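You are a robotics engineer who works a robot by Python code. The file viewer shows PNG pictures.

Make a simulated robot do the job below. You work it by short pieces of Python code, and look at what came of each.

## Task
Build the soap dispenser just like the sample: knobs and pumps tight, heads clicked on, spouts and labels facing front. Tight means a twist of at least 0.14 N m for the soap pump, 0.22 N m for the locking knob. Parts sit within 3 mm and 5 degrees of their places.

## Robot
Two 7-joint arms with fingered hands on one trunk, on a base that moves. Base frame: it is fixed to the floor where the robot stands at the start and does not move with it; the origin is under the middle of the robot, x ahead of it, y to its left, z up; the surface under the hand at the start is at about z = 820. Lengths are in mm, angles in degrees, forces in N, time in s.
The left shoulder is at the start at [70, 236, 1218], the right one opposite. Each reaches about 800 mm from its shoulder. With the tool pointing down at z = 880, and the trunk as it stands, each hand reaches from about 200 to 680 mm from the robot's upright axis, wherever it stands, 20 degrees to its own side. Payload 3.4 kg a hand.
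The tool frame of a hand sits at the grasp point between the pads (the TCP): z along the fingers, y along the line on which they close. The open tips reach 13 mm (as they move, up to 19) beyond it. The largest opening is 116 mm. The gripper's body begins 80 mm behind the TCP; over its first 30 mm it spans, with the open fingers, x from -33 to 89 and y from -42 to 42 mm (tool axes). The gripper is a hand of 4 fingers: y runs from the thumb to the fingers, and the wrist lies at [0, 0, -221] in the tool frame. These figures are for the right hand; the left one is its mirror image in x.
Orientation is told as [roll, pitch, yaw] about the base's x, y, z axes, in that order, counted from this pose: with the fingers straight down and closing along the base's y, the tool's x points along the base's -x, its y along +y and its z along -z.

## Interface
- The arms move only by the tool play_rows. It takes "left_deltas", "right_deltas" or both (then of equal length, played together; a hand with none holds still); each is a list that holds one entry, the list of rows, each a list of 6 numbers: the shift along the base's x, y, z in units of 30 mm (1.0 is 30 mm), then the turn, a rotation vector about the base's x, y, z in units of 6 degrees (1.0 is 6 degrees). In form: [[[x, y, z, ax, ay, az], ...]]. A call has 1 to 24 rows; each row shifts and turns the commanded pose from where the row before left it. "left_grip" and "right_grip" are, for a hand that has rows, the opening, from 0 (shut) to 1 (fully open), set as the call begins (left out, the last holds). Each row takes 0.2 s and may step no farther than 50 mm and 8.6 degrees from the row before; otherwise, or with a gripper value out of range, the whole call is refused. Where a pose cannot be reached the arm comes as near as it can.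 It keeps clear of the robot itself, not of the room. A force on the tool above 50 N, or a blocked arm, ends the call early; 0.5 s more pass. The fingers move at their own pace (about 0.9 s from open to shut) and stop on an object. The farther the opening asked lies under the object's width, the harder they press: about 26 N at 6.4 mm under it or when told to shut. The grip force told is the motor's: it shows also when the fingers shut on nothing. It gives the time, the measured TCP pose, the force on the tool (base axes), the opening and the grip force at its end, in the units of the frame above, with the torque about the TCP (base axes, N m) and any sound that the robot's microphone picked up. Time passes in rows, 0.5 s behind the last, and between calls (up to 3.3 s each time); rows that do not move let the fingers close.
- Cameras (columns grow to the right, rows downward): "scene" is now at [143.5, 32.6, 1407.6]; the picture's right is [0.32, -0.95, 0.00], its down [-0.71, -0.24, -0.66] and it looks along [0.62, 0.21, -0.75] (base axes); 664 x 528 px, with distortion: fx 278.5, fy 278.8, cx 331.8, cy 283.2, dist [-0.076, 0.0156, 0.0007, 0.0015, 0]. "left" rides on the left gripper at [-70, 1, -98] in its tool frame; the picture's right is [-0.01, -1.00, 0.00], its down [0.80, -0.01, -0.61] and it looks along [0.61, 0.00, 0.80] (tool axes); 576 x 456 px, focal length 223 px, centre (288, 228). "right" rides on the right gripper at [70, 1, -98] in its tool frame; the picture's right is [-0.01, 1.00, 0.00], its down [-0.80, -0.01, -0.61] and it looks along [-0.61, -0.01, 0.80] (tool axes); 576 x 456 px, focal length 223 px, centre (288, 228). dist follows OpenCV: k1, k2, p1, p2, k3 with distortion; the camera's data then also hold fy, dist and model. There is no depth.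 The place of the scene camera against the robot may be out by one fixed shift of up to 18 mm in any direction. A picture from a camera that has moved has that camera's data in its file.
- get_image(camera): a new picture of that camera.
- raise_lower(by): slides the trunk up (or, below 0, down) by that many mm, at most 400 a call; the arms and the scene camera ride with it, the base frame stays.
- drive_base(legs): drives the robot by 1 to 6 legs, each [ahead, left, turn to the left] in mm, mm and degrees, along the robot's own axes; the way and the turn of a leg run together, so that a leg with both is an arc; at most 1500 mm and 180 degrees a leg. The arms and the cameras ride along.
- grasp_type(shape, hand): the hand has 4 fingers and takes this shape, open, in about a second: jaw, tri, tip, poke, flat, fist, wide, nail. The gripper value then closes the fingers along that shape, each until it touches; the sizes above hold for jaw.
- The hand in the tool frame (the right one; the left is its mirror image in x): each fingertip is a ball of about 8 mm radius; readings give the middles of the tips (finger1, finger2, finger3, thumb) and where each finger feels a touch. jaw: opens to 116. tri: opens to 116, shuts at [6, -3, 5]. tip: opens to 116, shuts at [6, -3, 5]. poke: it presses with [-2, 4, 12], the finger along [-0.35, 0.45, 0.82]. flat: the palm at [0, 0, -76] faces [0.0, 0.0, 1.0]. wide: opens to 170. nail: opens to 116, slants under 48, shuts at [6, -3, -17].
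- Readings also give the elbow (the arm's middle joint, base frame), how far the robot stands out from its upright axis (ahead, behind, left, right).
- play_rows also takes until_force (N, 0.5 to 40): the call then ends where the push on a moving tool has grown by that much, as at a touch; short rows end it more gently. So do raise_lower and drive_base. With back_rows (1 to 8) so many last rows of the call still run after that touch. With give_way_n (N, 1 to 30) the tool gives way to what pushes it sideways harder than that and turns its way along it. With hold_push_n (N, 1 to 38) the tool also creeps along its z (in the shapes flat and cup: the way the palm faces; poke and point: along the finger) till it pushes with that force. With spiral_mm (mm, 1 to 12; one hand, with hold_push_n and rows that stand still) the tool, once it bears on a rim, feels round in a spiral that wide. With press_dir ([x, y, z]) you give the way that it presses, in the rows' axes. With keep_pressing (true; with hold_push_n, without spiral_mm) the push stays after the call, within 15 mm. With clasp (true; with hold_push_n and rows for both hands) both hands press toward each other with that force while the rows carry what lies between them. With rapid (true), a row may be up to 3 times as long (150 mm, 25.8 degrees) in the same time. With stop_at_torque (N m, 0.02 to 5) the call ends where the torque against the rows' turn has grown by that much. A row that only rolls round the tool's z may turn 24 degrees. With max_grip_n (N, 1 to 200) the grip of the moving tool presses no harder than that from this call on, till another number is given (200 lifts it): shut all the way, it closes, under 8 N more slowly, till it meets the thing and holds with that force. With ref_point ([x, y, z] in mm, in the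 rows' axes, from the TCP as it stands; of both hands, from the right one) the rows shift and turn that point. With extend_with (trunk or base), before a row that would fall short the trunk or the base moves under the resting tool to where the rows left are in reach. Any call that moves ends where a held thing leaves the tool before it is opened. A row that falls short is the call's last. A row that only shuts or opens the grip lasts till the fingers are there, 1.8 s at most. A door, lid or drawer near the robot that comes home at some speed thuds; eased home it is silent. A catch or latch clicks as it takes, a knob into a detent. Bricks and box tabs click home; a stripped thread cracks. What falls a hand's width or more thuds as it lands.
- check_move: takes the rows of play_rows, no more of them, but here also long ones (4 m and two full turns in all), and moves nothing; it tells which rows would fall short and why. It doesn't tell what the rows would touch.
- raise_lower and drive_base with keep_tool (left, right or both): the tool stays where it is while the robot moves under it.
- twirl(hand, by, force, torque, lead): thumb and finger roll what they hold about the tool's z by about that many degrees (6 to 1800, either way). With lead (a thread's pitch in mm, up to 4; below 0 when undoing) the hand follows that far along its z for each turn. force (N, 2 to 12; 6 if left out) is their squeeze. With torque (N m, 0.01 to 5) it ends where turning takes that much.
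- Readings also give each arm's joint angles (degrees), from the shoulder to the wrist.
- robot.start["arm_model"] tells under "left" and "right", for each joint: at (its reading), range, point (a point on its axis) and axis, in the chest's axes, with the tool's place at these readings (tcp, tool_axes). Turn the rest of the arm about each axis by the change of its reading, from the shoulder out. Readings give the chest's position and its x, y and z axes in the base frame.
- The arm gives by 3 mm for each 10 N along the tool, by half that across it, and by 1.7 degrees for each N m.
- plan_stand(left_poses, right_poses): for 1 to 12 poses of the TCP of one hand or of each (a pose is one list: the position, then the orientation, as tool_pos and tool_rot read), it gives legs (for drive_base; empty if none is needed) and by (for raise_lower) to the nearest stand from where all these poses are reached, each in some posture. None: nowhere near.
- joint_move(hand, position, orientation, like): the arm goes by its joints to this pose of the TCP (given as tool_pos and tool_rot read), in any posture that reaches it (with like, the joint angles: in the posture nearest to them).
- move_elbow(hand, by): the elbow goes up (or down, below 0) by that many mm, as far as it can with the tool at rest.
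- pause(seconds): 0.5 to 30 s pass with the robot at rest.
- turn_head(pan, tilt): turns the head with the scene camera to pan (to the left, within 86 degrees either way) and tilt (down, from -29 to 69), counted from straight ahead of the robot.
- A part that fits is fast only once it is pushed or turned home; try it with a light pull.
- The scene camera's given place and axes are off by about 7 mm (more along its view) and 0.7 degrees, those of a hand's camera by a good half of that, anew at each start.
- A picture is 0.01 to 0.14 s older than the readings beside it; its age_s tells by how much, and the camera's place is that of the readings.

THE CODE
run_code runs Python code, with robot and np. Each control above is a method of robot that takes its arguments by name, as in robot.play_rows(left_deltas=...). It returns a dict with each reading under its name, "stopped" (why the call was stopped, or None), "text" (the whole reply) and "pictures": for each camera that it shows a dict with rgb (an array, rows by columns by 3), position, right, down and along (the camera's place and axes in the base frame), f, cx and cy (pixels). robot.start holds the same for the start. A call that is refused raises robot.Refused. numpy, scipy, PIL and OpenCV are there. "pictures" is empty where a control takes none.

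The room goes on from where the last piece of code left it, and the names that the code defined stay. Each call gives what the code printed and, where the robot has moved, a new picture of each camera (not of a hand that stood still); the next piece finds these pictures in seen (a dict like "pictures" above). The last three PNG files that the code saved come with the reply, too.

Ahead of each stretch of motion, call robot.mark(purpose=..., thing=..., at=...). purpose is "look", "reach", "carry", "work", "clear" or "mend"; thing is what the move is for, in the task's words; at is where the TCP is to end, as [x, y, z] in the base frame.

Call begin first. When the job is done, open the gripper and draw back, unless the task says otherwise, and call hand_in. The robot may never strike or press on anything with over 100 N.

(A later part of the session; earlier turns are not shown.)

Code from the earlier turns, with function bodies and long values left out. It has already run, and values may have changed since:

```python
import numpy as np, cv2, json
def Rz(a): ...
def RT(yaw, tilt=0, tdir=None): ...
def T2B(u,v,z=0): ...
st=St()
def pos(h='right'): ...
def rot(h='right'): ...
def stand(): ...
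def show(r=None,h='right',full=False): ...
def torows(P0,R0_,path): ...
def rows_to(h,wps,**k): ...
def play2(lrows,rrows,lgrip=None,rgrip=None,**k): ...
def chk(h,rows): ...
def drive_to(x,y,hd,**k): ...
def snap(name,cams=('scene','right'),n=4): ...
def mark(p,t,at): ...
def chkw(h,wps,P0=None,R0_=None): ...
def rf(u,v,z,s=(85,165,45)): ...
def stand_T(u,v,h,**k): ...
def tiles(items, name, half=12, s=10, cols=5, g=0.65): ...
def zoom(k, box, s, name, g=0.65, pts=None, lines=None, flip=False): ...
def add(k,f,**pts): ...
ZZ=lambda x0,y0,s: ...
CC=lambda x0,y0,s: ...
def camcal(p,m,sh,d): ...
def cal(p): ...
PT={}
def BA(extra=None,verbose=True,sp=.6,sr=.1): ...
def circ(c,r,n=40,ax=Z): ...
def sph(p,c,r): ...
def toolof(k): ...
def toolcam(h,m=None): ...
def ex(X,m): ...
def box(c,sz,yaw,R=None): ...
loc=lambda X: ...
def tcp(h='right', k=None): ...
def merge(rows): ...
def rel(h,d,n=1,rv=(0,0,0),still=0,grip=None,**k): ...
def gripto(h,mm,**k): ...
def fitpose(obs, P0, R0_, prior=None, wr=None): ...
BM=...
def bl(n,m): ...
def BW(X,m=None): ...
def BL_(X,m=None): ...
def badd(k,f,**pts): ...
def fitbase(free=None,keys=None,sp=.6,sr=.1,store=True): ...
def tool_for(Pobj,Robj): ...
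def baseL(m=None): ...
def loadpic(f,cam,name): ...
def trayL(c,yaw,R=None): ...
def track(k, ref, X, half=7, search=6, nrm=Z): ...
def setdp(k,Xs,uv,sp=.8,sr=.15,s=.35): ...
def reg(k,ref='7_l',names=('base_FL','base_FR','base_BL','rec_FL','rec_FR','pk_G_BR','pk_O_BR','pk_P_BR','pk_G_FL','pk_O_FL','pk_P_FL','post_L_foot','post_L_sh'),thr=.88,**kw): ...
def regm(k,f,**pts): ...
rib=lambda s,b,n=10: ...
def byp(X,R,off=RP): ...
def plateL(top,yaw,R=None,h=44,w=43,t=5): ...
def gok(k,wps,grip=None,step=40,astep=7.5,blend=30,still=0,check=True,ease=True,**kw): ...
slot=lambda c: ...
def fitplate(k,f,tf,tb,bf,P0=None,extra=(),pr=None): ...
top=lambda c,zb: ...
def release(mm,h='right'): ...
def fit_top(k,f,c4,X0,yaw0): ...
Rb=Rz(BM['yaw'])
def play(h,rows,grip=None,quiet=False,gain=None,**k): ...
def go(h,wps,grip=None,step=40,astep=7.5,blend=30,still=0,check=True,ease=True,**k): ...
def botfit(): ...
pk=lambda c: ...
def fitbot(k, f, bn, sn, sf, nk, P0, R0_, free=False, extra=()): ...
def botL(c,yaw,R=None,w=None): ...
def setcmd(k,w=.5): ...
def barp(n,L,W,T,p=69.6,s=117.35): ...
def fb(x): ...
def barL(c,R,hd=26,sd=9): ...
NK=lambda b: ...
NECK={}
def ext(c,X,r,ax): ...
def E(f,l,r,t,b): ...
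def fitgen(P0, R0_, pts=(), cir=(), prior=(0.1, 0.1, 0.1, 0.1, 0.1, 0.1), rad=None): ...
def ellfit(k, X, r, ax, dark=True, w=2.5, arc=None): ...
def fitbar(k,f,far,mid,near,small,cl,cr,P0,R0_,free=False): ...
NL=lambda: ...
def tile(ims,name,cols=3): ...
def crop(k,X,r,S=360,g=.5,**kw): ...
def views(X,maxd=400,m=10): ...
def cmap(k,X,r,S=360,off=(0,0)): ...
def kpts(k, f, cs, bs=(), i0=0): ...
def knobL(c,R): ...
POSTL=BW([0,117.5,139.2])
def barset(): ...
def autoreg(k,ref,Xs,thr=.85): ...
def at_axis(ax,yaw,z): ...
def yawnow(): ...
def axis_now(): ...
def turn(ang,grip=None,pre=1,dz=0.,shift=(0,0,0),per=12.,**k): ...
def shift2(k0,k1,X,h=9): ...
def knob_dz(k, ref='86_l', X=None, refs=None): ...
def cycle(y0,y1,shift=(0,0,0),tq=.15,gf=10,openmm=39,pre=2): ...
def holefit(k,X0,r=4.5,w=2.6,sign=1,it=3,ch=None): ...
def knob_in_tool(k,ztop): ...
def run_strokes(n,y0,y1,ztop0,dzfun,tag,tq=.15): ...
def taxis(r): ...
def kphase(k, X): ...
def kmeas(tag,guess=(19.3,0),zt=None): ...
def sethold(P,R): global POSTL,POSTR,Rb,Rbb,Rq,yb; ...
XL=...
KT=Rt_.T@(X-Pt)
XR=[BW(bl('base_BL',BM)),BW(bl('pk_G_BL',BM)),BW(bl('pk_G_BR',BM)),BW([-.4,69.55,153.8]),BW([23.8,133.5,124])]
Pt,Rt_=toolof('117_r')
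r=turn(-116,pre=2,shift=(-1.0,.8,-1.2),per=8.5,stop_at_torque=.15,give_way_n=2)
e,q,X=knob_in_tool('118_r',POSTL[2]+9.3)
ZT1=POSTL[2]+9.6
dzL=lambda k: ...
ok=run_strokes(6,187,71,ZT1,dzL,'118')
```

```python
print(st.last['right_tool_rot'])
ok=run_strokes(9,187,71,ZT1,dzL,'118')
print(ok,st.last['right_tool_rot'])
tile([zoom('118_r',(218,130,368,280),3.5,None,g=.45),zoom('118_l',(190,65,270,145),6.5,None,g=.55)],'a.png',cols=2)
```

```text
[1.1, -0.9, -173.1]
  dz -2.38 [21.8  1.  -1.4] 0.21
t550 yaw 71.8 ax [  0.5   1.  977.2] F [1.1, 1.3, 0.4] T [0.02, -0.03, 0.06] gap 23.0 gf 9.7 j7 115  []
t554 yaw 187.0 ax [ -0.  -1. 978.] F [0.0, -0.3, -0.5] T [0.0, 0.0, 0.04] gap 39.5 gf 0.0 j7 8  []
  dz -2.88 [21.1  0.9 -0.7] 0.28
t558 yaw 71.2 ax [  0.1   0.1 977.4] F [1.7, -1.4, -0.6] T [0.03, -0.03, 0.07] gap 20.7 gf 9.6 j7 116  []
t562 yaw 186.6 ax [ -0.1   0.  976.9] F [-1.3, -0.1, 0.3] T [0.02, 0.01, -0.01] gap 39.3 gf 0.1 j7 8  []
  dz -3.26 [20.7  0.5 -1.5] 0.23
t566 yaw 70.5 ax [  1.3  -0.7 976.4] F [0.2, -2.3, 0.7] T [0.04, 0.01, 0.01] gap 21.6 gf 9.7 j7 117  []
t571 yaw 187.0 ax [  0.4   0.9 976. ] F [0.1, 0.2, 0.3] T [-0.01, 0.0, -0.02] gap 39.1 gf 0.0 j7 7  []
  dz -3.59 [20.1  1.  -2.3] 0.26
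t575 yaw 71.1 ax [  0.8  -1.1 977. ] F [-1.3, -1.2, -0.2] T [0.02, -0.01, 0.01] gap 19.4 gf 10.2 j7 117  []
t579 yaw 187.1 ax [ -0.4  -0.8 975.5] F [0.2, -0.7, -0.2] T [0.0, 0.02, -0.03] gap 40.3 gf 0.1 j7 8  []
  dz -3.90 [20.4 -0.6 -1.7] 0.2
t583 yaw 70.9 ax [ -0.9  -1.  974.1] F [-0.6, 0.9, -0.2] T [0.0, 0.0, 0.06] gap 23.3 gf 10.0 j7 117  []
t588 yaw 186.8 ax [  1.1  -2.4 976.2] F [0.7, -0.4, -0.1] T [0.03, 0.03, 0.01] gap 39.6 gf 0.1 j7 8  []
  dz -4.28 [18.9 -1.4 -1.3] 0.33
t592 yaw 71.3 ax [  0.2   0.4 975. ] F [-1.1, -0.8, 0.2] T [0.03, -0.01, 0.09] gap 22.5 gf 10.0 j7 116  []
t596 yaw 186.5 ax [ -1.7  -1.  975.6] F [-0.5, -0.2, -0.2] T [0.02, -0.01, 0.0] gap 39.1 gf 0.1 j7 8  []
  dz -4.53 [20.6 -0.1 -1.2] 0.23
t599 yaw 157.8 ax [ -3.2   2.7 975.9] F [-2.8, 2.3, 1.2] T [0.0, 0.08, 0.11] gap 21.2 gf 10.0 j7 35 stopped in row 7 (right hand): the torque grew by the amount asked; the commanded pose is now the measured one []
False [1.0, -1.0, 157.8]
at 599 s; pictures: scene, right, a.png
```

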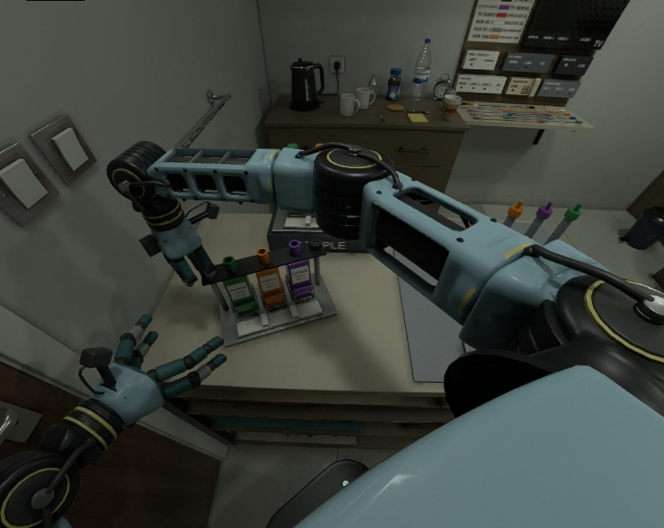

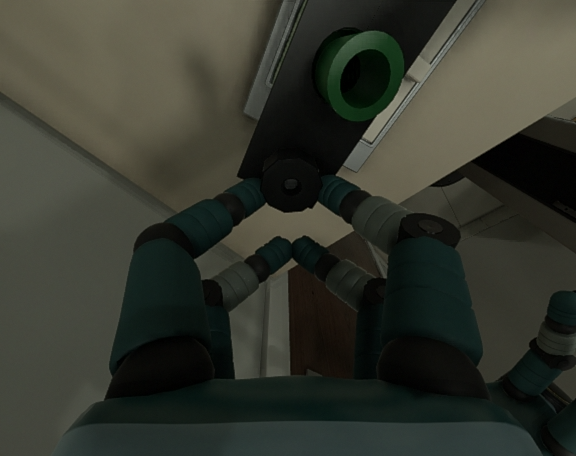

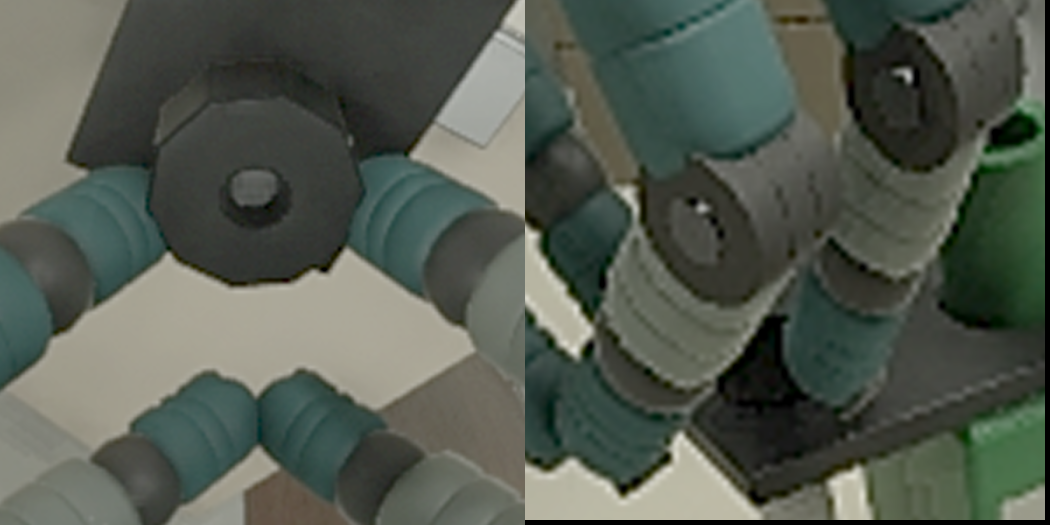

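```python
ZT1f=ZT1-4.75
gripto('right',38);e,ph,c=kmeas('119',guess=(22,0),zt=ZT1f)
st.cmd=tcp();Pt,Rt_=toolof('119_r');Xk=st.cmd[0]+st.cmd[1]@e
y=yawnow()+((5-c)+9)%36-9;print('yaw',y)
go('right',[(np.r_[Xk[:2],ZT1f-1.3]-RT(y)@[19.3,0,0],RT(y))],still=1)
e,ph0,c=kmeas('120',zt=ZT1f)
r=rel('right',rot('right')@np.r_[(e[:2]-[19.3,0])*.8,0],1,still=9,grip=12/116,max_grip_n=200);print(st.last.get('right_touch'),st.last['right_fingertips'])
e,ph0,c=kmeas('121',zt=ZT1f)
KP=np.array([19.3,0,0])
r=turn(-32,pre=0,per=2.3,stop_at_torque=0.31);print('torque about the post',taxis(r))
e,ph1,c=kmeas('122',guess=(21,0),zt=ZT1f)
tile([zoom(k,(228,140,348,280),4.3,None,g=.45) for k in('121_r','122_r')],'a.png',cols=2)
```

```text
R t 600.0 stop: None pos=[371.3, 670.1, 975.3] rot=[1.1, -0.9, 157.7] force=[0.1, 0.1, -0.3] torque=[-0.03, -0.02, -0.01] gap=38.3 force=0.1 joint angles=[86.1, 10.4, -86.5, 55.4, -93.5, 90.4, 35.0]
    | left_mean force: [0.13, -0.18, -0.01]
    | right_mean force: [-1.05, 1.1, -0.32]
    | right joints allow a turn about the tool's z of: [140.0, -200.0]
   knob in tool [21.7 -0.2 -1.3] phase 35.0 score 6.4 c 15
yaw 184.0
R t 601.5 stop: None pos=[372.0, 662.9, 975.8] rot=[0.1, -0.2, -176.3] force=[0.5, 0.3, -0.1] torque=[0.03, 0.03, 0.02] gap=38.5 force=0.0 joint angles=[86.3, 13.3, -87.3, 60.9, -94.0, 89.9, 11.7]
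    | right joints allow a turn about the tool's z of: [160.0, -180.0]
    lag [ 0.16  1.98 -0.77]
   knob in tool [19.8  0.3 -2.1] phase 0.0 score 6.8 c 4
R t 604.0 stop: None pos=[371.8, 661.6, 974.7] rot=[0.2, -0.3, -176.4] force=[-1.5, 0.3, -0.5] torque=[-0.06, 0.05, -0.03] gap=22.1 force=26.8 joint angles=[86.3, 13.4, -87.2, 60.9, -93.9, 89.9, 11.7]
    | left_mean force: [0.14, -0.06, -0.08]
    | right_mean force: [-1.43, 0.58, 0.14]
    | right_touch: [[19.3, 15.0, 4.5], -, -, [18.3, -15.0, 4.0]]
    | right joints allow a turn about the tool's z of: [160.0, -180.0]
    lag [-0.36  0.09 -0.45]
[[19.3, 15.0, 4.5], None, None, [18.3, -15.0, 4.0]] [[18.6, 18.4, 4.3], [-18.9, 5.7, -0.1], [-18.7, -3.9, 0.2], [18.9, -19.3, 4.1]]
   knob in tool [19.2  0.1 -2. ] phase 1.0 score 6.5 c 3
t609 yaw 159.4 ax [  0.   -0.8 974. ] F [-0.1, -0.8, 0.2] T [-0.02, 0.0, 0.17] gap 22.0 gf 26.2 j7 34 stopped in row 13 (right hand): the torque grew by the amount asked; the commanded pose is now the measured one []
torque about the post 0.18513172142504405
   knob in tool [19.7  0.3 -2.2] phase 22.0 score 6.0 c -7
at 609 s; pictures: scene, right, a.png
```

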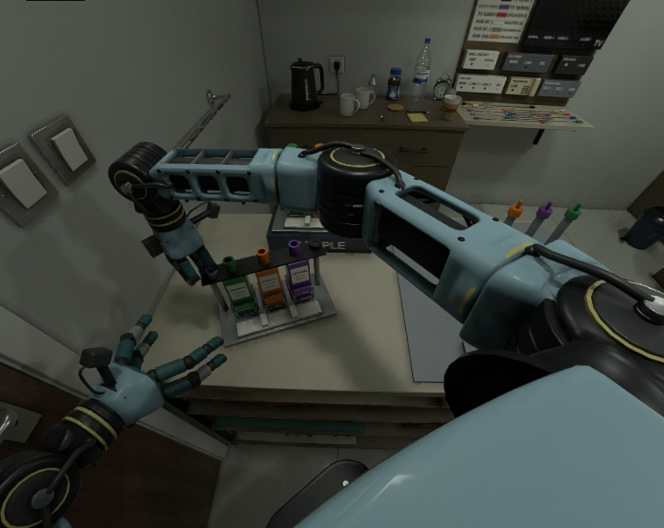

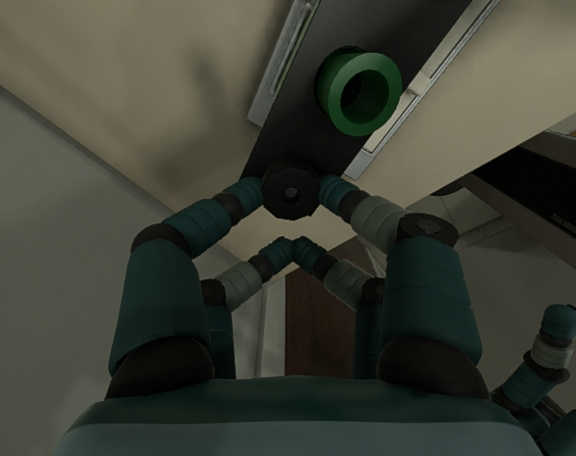

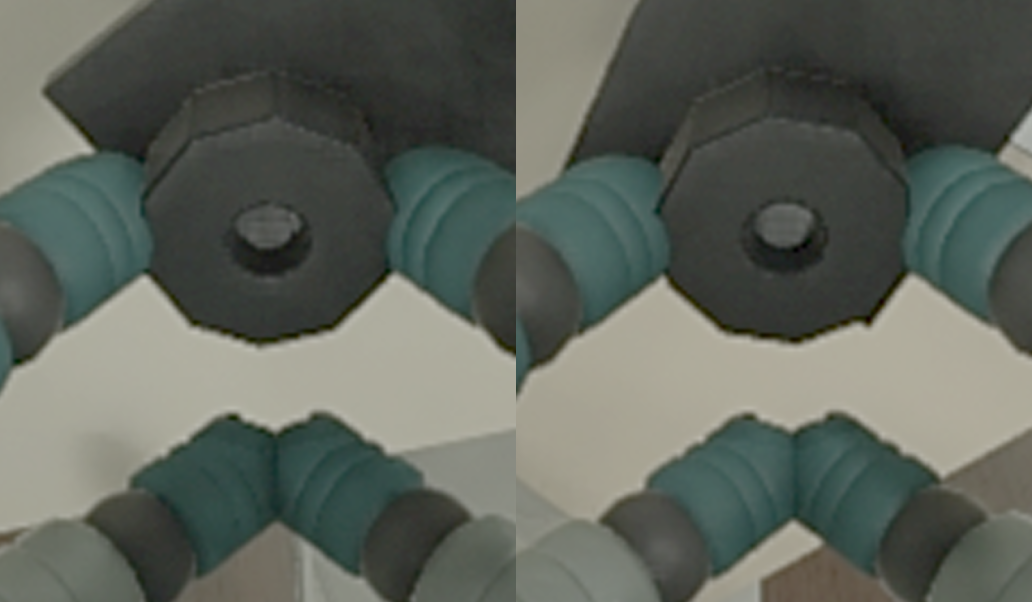

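```python
r=turn(-8,pre=0,per=2.7);print('torque about the post',taxis(r))
e,ph1,c=kmeas('123',guess=(21,0),zt=ZT1f)
```

```text
t610 yaw 151.9 ax [ -1.4  -0.7 974.9] F [0.1, -0.9, 0.6] T [-0.04, -0.03, 0.35] gap 22.0 gf 25.8 j7 41  []
torque about the post 0.3644134029200554
   knob in tool [19.5  0.1 -2.2] phase 14.0 score 5.8 c -6
at 610 s; pictures: scene, right
```

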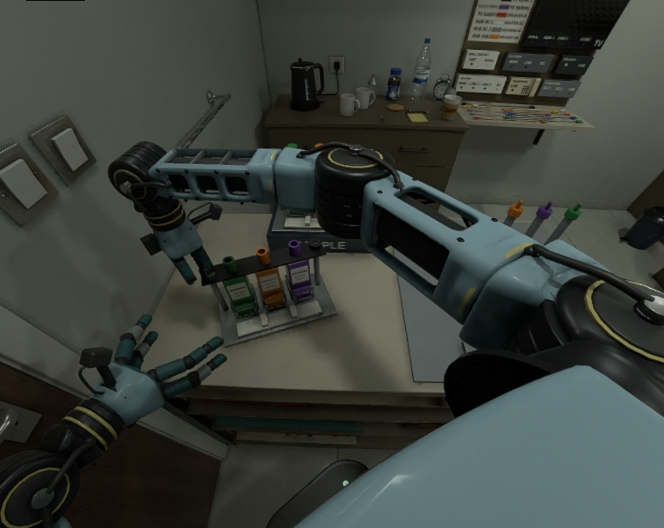

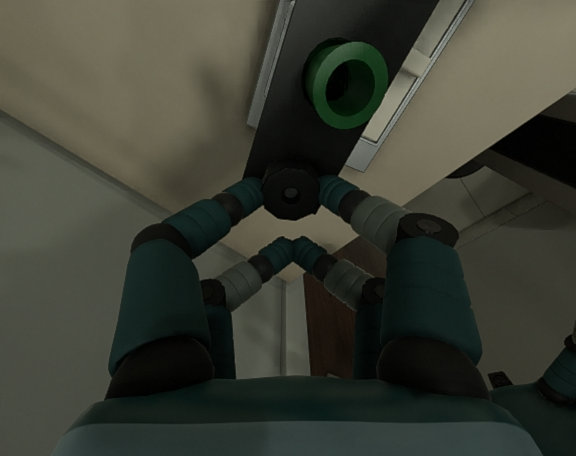

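```python
mark('clear','locking knob',pos('right')+[0,0,55])
release(40);st.cmd=tcp();P,R=st.cmd
go('right',[(P+[0,0,55],RT(yawnow()))],step=28)
snap('124',('scene','right','left'))
zoom('113_s',(405,190,595,265),5.6,'a.png',g=.6)
zoom('57_l',(470,0,576,110),8,'b.png',g=.6)
for n in('ringP','ringO','ringG','stO','stP','stG'): print(n,views(PT[n],420))
```

```text
R t 610.9 stop: None pos=[374.9, 673.9, 973.9] rot=[0.2, -0.3, 151.1] force=[0.3, 0.3, -0.1] torque=[-0.01, 0.01, -0.02] gap=39.0 force=0.1 joint angles=[86.1, 10.5, -86.7, 55.6, -94.4, 89.8, 41.8]
    | left_mean force: [-0.02, -0.09, 0.04]
    | right_mean force: [0.01, -0.52, 0.51]
    | right joints allow a turn about the tool's z of: [130.0, -210.0]
tips [[18.9, 27.8, 5.0], [-18.7, 26.4, 5.7], [-18.1, -27.0, 3.9], [17.7, -27.7, 4.5]]
R t 612.0 stop: None pos=[374.4, 673.7, 1030.1] rot=[0.0, 0.1, 151.1] force=[0.8, -0.2, 0.1] torque=[-0.02, 0.03, 0.0] gap=39.6 force=0.0 joint angles=[91.3, 10.2, -84.6, 55.7, -92.3, 95.2, 42.2]
    | right joints allow a turn about the tool's z of: [130.0, -210.0]
    lag [-0.69  0.12  0.66]
ringP [(404, '20_r'), (409, '19_r'), (410, '21_r')]
ringO [(352, '20_r'), (359, '19_r'), (359, '21_r'), (376, '53_r'), (404, '10_r'), (410, '27_r'), (413, '26_r'), (415, '28_r')]
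ringG [(308, '53_r'), (326, '20_r'), (329, '27_r'), (333, '26_r'), (334, '21_r'), (335, '28_r'), (336, '19_r'), (378, '10_r')]
stO [(218, '53_r'), (407, '2_r')]
stP [(160, '53_r'), (398, '2_r')]
stG [(406, '2_r')]
at 612 s; pictures: scene, right, a.png, b.png
```

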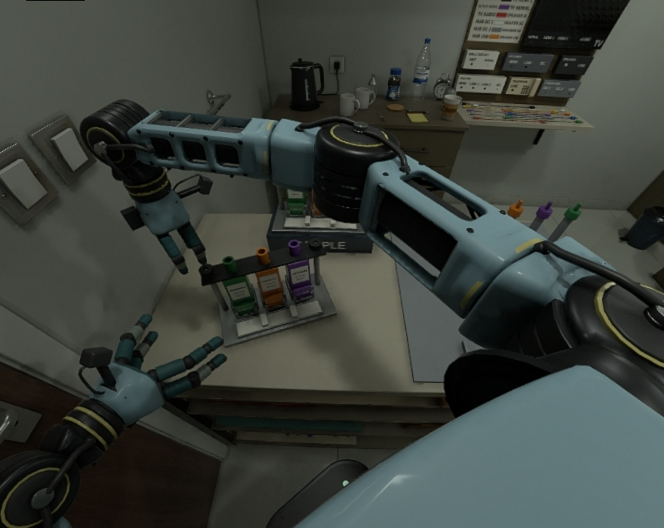

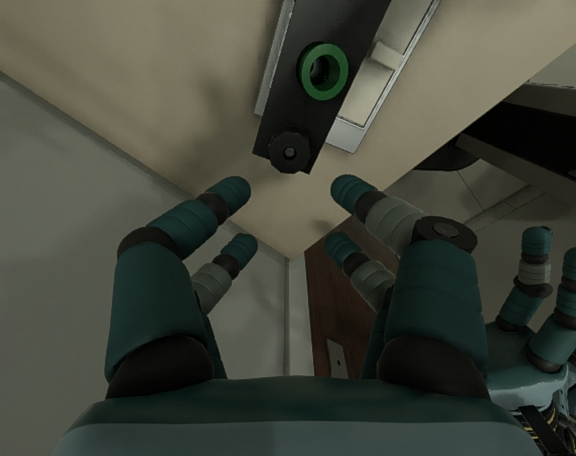

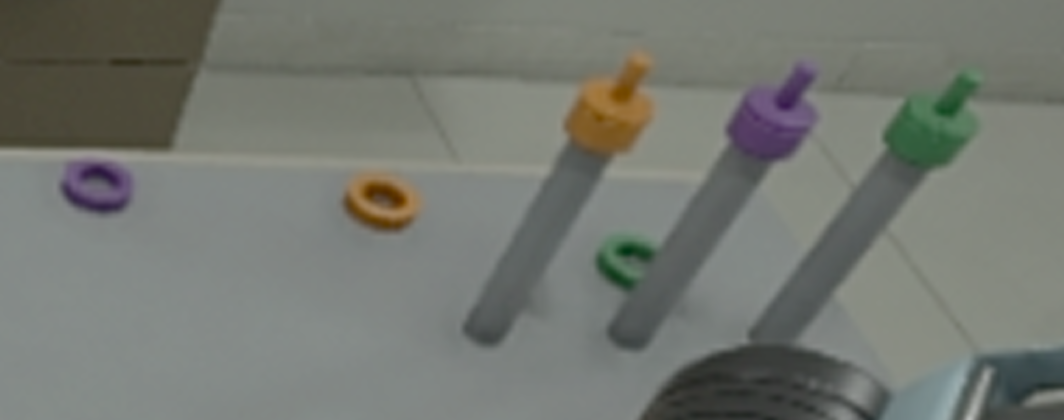

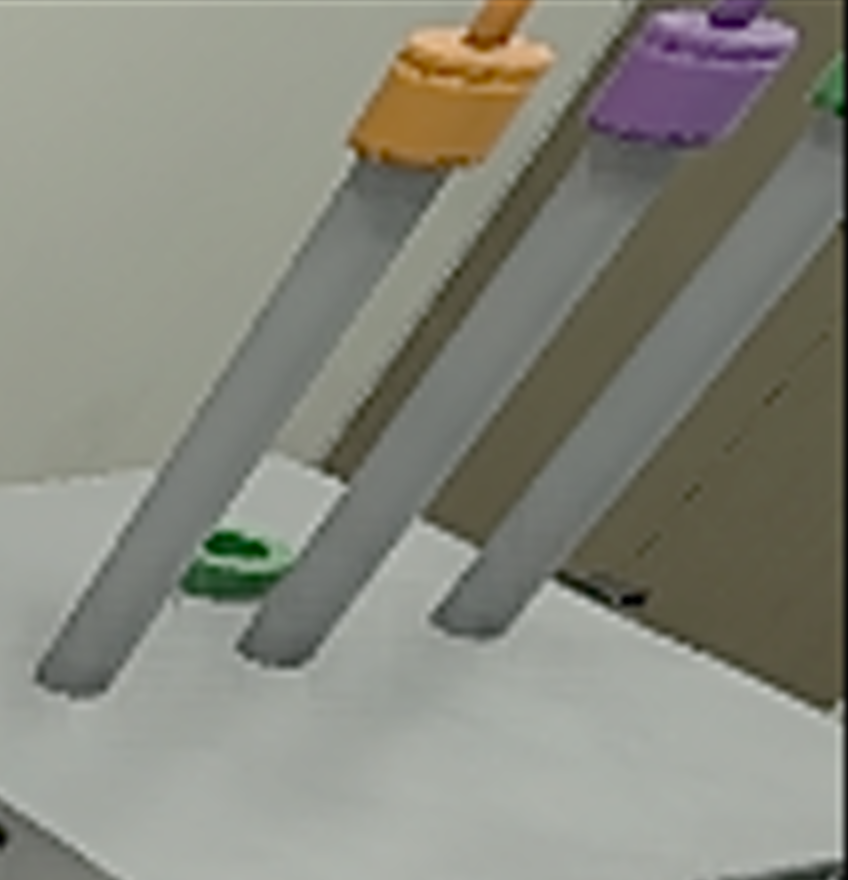

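```python
import inspect
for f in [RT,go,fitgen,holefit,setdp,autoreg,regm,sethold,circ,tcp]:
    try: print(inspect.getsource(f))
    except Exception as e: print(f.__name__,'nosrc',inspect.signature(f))
print(PT); print(NECK); print(BW,BL_,Rb)
zoom('53_r',(0,0,576,456),2,'a.png');zoom('113_s',(0,0,664,528),2,'b.png');zoom('124_s',(0,0,664,528),2,'c.png')
```

```text
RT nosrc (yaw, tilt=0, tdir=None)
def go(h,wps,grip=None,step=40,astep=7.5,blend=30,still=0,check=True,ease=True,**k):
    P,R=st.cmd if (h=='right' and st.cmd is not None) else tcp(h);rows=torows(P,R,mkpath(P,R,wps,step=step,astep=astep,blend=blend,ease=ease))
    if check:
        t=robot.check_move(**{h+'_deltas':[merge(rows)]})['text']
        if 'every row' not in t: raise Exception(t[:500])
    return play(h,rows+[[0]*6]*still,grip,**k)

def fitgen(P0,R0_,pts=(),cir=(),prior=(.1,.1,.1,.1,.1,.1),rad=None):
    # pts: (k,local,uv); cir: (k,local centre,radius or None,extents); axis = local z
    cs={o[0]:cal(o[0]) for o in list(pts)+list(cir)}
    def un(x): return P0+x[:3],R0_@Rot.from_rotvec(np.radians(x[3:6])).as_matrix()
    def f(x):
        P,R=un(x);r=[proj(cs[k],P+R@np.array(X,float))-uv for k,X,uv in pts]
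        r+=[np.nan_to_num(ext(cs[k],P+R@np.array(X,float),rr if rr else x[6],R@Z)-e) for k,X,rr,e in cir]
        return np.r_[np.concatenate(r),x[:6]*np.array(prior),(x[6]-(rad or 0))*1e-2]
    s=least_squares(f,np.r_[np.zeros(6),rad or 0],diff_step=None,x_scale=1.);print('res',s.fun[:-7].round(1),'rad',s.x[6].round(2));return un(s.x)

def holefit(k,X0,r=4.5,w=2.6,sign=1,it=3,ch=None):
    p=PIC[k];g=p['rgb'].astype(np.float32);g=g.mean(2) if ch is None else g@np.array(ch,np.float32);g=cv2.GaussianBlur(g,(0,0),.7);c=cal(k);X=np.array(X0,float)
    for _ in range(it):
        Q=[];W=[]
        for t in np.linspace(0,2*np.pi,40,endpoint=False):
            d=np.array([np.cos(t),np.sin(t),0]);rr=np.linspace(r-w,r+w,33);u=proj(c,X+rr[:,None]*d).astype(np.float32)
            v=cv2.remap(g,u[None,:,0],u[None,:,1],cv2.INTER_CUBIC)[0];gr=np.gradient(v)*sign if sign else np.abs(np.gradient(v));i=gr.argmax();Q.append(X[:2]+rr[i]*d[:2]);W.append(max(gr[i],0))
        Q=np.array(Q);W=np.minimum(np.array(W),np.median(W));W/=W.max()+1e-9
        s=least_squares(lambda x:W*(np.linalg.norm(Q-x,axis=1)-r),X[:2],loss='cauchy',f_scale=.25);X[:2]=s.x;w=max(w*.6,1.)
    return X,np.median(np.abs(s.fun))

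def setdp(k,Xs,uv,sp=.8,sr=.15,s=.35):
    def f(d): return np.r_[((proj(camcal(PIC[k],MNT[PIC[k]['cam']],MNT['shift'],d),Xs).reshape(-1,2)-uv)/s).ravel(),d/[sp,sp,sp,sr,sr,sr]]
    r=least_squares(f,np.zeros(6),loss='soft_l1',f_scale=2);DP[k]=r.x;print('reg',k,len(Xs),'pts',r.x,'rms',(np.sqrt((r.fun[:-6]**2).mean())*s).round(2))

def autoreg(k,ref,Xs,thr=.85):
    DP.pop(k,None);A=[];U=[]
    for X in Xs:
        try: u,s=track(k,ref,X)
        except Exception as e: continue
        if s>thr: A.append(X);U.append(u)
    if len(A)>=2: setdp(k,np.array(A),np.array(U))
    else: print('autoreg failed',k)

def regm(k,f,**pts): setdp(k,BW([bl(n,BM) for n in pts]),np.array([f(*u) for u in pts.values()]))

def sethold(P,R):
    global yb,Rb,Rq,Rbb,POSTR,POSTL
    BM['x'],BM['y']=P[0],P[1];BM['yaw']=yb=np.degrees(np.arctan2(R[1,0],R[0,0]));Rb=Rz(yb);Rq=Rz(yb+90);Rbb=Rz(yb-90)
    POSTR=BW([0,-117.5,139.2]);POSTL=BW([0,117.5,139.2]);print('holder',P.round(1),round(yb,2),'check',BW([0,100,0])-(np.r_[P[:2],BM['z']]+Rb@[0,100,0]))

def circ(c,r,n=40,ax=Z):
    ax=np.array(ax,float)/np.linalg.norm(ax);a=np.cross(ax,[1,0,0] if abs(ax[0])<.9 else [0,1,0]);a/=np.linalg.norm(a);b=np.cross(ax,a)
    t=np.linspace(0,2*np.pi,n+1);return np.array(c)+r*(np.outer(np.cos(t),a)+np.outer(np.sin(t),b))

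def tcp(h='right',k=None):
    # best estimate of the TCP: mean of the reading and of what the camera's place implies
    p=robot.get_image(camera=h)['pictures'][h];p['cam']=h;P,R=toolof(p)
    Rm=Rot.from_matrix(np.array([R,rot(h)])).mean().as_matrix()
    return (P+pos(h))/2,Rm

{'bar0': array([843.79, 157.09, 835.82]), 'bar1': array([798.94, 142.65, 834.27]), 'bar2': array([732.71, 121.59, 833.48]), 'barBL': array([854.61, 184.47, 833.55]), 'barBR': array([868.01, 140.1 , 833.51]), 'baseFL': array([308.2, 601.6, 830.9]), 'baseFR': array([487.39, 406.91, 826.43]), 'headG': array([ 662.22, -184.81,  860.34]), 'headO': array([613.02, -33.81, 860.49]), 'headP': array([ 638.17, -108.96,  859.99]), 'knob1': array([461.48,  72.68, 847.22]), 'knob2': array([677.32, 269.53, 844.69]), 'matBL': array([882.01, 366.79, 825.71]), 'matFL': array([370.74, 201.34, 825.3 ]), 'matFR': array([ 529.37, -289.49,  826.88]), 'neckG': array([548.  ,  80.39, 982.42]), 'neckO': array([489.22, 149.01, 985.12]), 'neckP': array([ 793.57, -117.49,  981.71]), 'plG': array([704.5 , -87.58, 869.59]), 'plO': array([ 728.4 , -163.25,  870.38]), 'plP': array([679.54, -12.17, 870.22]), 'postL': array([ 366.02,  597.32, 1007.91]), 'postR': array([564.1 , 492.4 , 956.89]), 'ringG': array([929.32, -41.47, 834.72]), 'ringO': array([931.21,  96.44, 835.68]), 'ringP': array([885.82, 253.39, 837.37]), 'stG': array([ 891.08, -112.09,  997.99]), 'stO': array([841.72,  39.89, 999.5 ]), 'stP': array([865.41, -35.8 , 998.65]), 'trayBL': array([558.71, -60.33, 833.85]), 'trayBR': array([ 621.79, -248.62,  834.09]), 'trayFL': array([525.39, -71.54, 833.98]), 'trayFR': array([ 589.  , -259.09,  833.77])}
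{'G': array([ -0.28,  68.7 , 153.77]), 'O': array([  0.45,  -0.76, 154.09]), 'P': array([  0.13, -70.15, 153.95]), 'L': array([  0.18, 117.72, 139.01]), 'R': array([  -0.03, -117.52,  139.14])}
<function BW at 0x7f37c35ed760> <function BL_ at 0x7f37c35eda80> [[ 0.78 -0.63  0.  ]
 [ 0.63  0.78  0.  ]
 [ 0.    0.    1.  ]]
at 612 s; pictures: a.png, b.png, c.png
```

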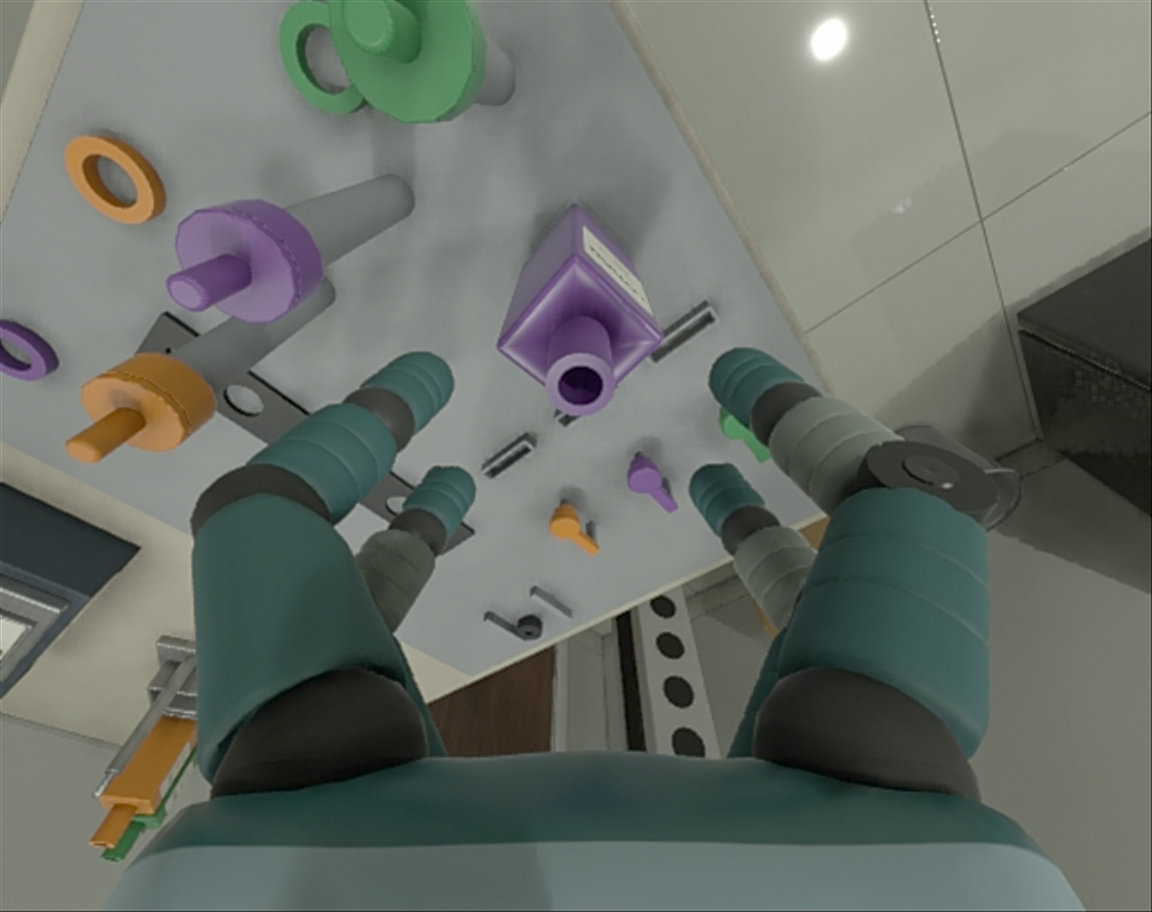

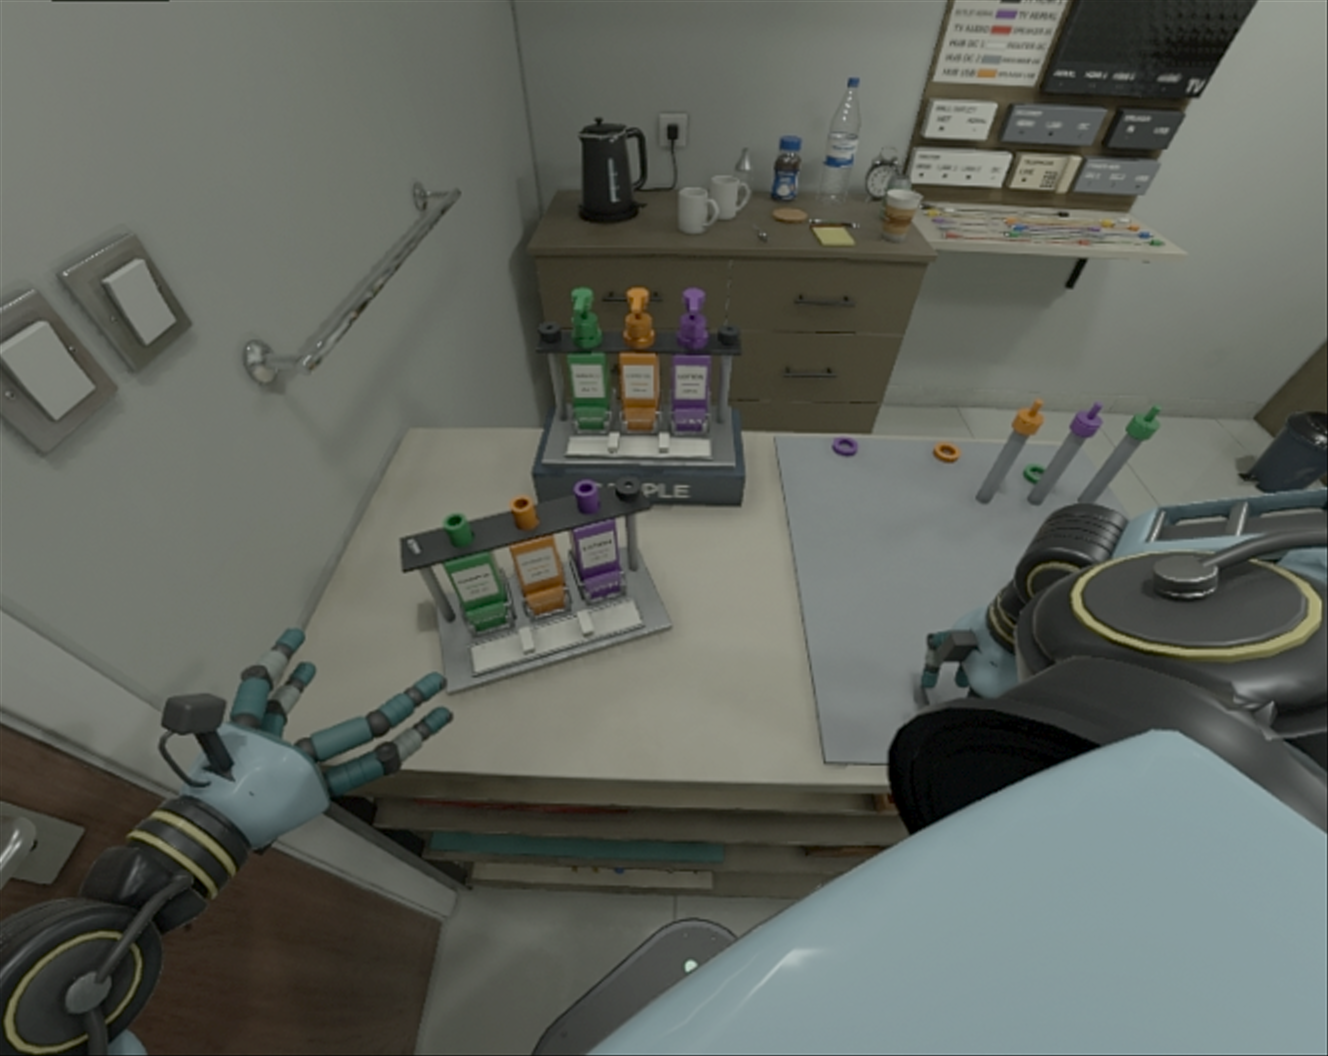

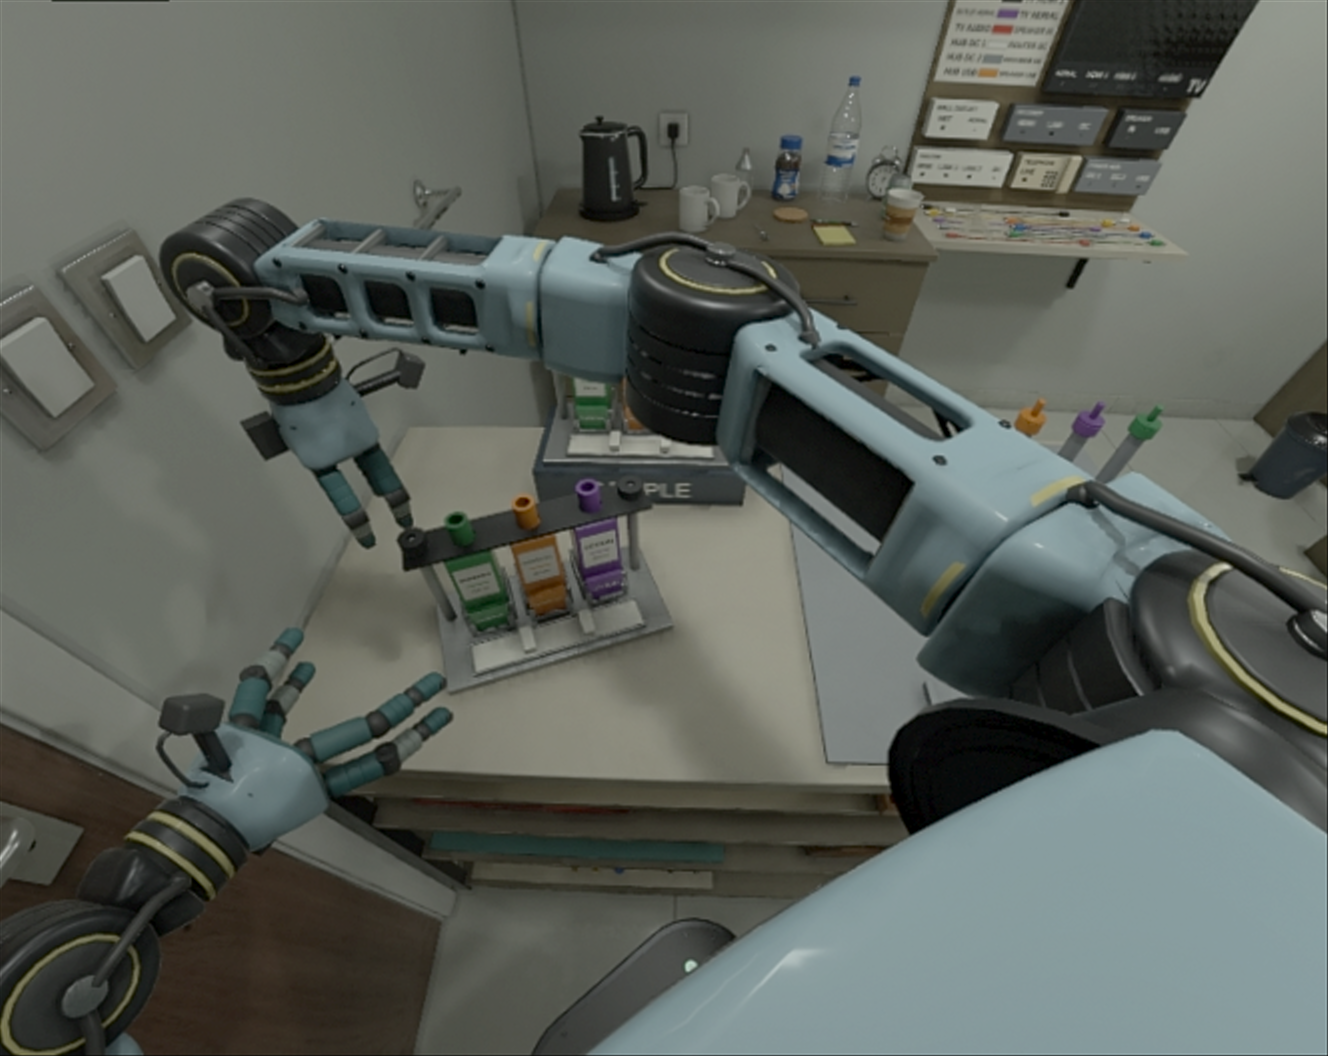

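```python
zoom('113_s',(262,135,382,215),9,'a.png',g=.6)
S0=T2B(870,310,1030)
print(views(S0,700)[:20])
for n in ['ringP','ringO','ringG','stO','stP','stG','headO','headP','headG']: print(n,views(PT[n],520)[:14])
```

```text
[(243, '83_r'), (244, '84_r'), (246, '86_r'), (247, '81_r'), (247, '82_r'), (247, '88_r'), (248, '89_r'), (252, '99_r'), (255, '98_r'), (348, '24_r'), (351, '25_r'), (410, '7_r'), (493, '6_r'), (568, '2_l')]
ringP [(404, '20_r'), (409, '19_r'), (410, '21_r'), (450, '10_r'), (505, '90_r'), (505, '93_r'), (509, '110_r'), (509, '27_r'), (510, '106_r'), (511, '26_r'), (511, '96_r'), (511, '97_r'), (513, '28_r'), (514, '92_r')]
ringO [(352, '20_r'), (359, '19_r'), (359, '21_r'), (376, '53_r'), (404, '10_r'), (410, '27_r'), (413, '26_r'), (415, '28_r'), (520, '3_r')]
ringG [(308, '53_r'), (326, '20_r'), (329, '27_r'), (333, '26_r'), (334, '21_r'), (335, '28_r'), (336, '19_r'), (378, '10_r'), (449, '79_r'), (449, '80_r'), (456, '78_r'), (460, '3_r'), (461, '4_r'), (465, '5_r')]
stO [(218, '53_r'), (407, '2_r'), (428, '48_r'), (495, '1_l')]
stP [(160, '53_r'), (398, '2_r')]
stG [(406, '2_r')]
headO [(151, '10_r'), (174, '36_r'), (185, '35_r'), (188, '37_r'), (202, '44_r'), (202, '4_r'), (209, '5_r'), (215, '3_r'), (231, '43_r'), (256, '66_r'), (265, '63_r'), (265, '64_r'), (267, '65_r'), (271, '60_r')]
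headP [(155, '36_r'), (168, '35_r'), (170, '10_r'), (172, '37_r'), (174, '4_r'), (181, '5_r'), (189, '3_r'), (280, '54_r'), (280, '55_r'), (306, '63_r'), (306, '64_r'), (308, '65_r'), (311, '61_r'), (312, '60_r')]
headG [(175, '36_r'), (179, '4_r'), (184, '5_r'), (187, '35_r'), (190, '37_r'), (192, '3_r'), (218, '10_r'), (278, '54_r'), (279, '55_r'), (324, '2_r'), (328, '53_r'), (503, '1_l'), (513, '79_r'), (513, '80_r')]
at 612 s; pictures: a.png
```

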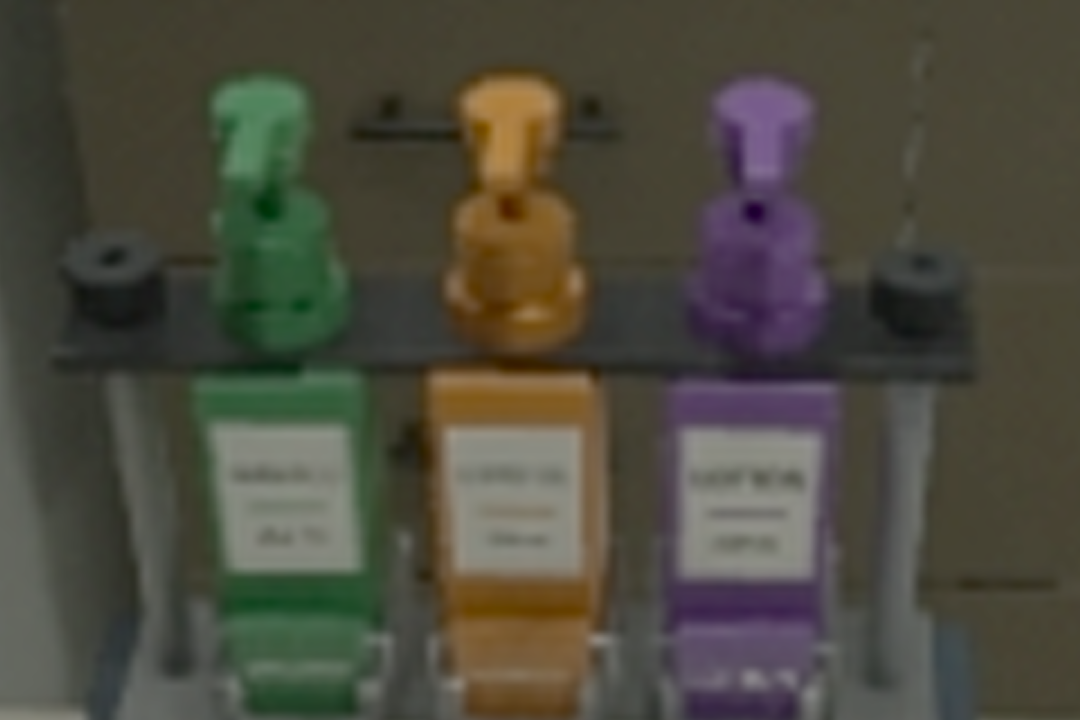

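```python
ims=[crop(k,S0+[0,0,20],130,S=500) for k in['83_r','86_r','24_r','7_r','6_r','2_l']];tile(ims,'a.png')
ims=[]
for n,ks in [('ringP',['53_r','20_r','10_r','113_s']),('ringO',['53_r','20_r','27_r','113_s']),('ringG',['53_r','20_r','27_r','113_s'])]:
    for k in ks: ims.append(crop(k,PT[n],40,S=330,pts=[PT[n]],lines=[circ(PT[n],21)]))
tile(ims,'b.png',4)
zoom('53_r',(0,0,270,250),4.5,'c.png')
```

```text
at 612 s; pictures: a.png, b.png, c.png
```

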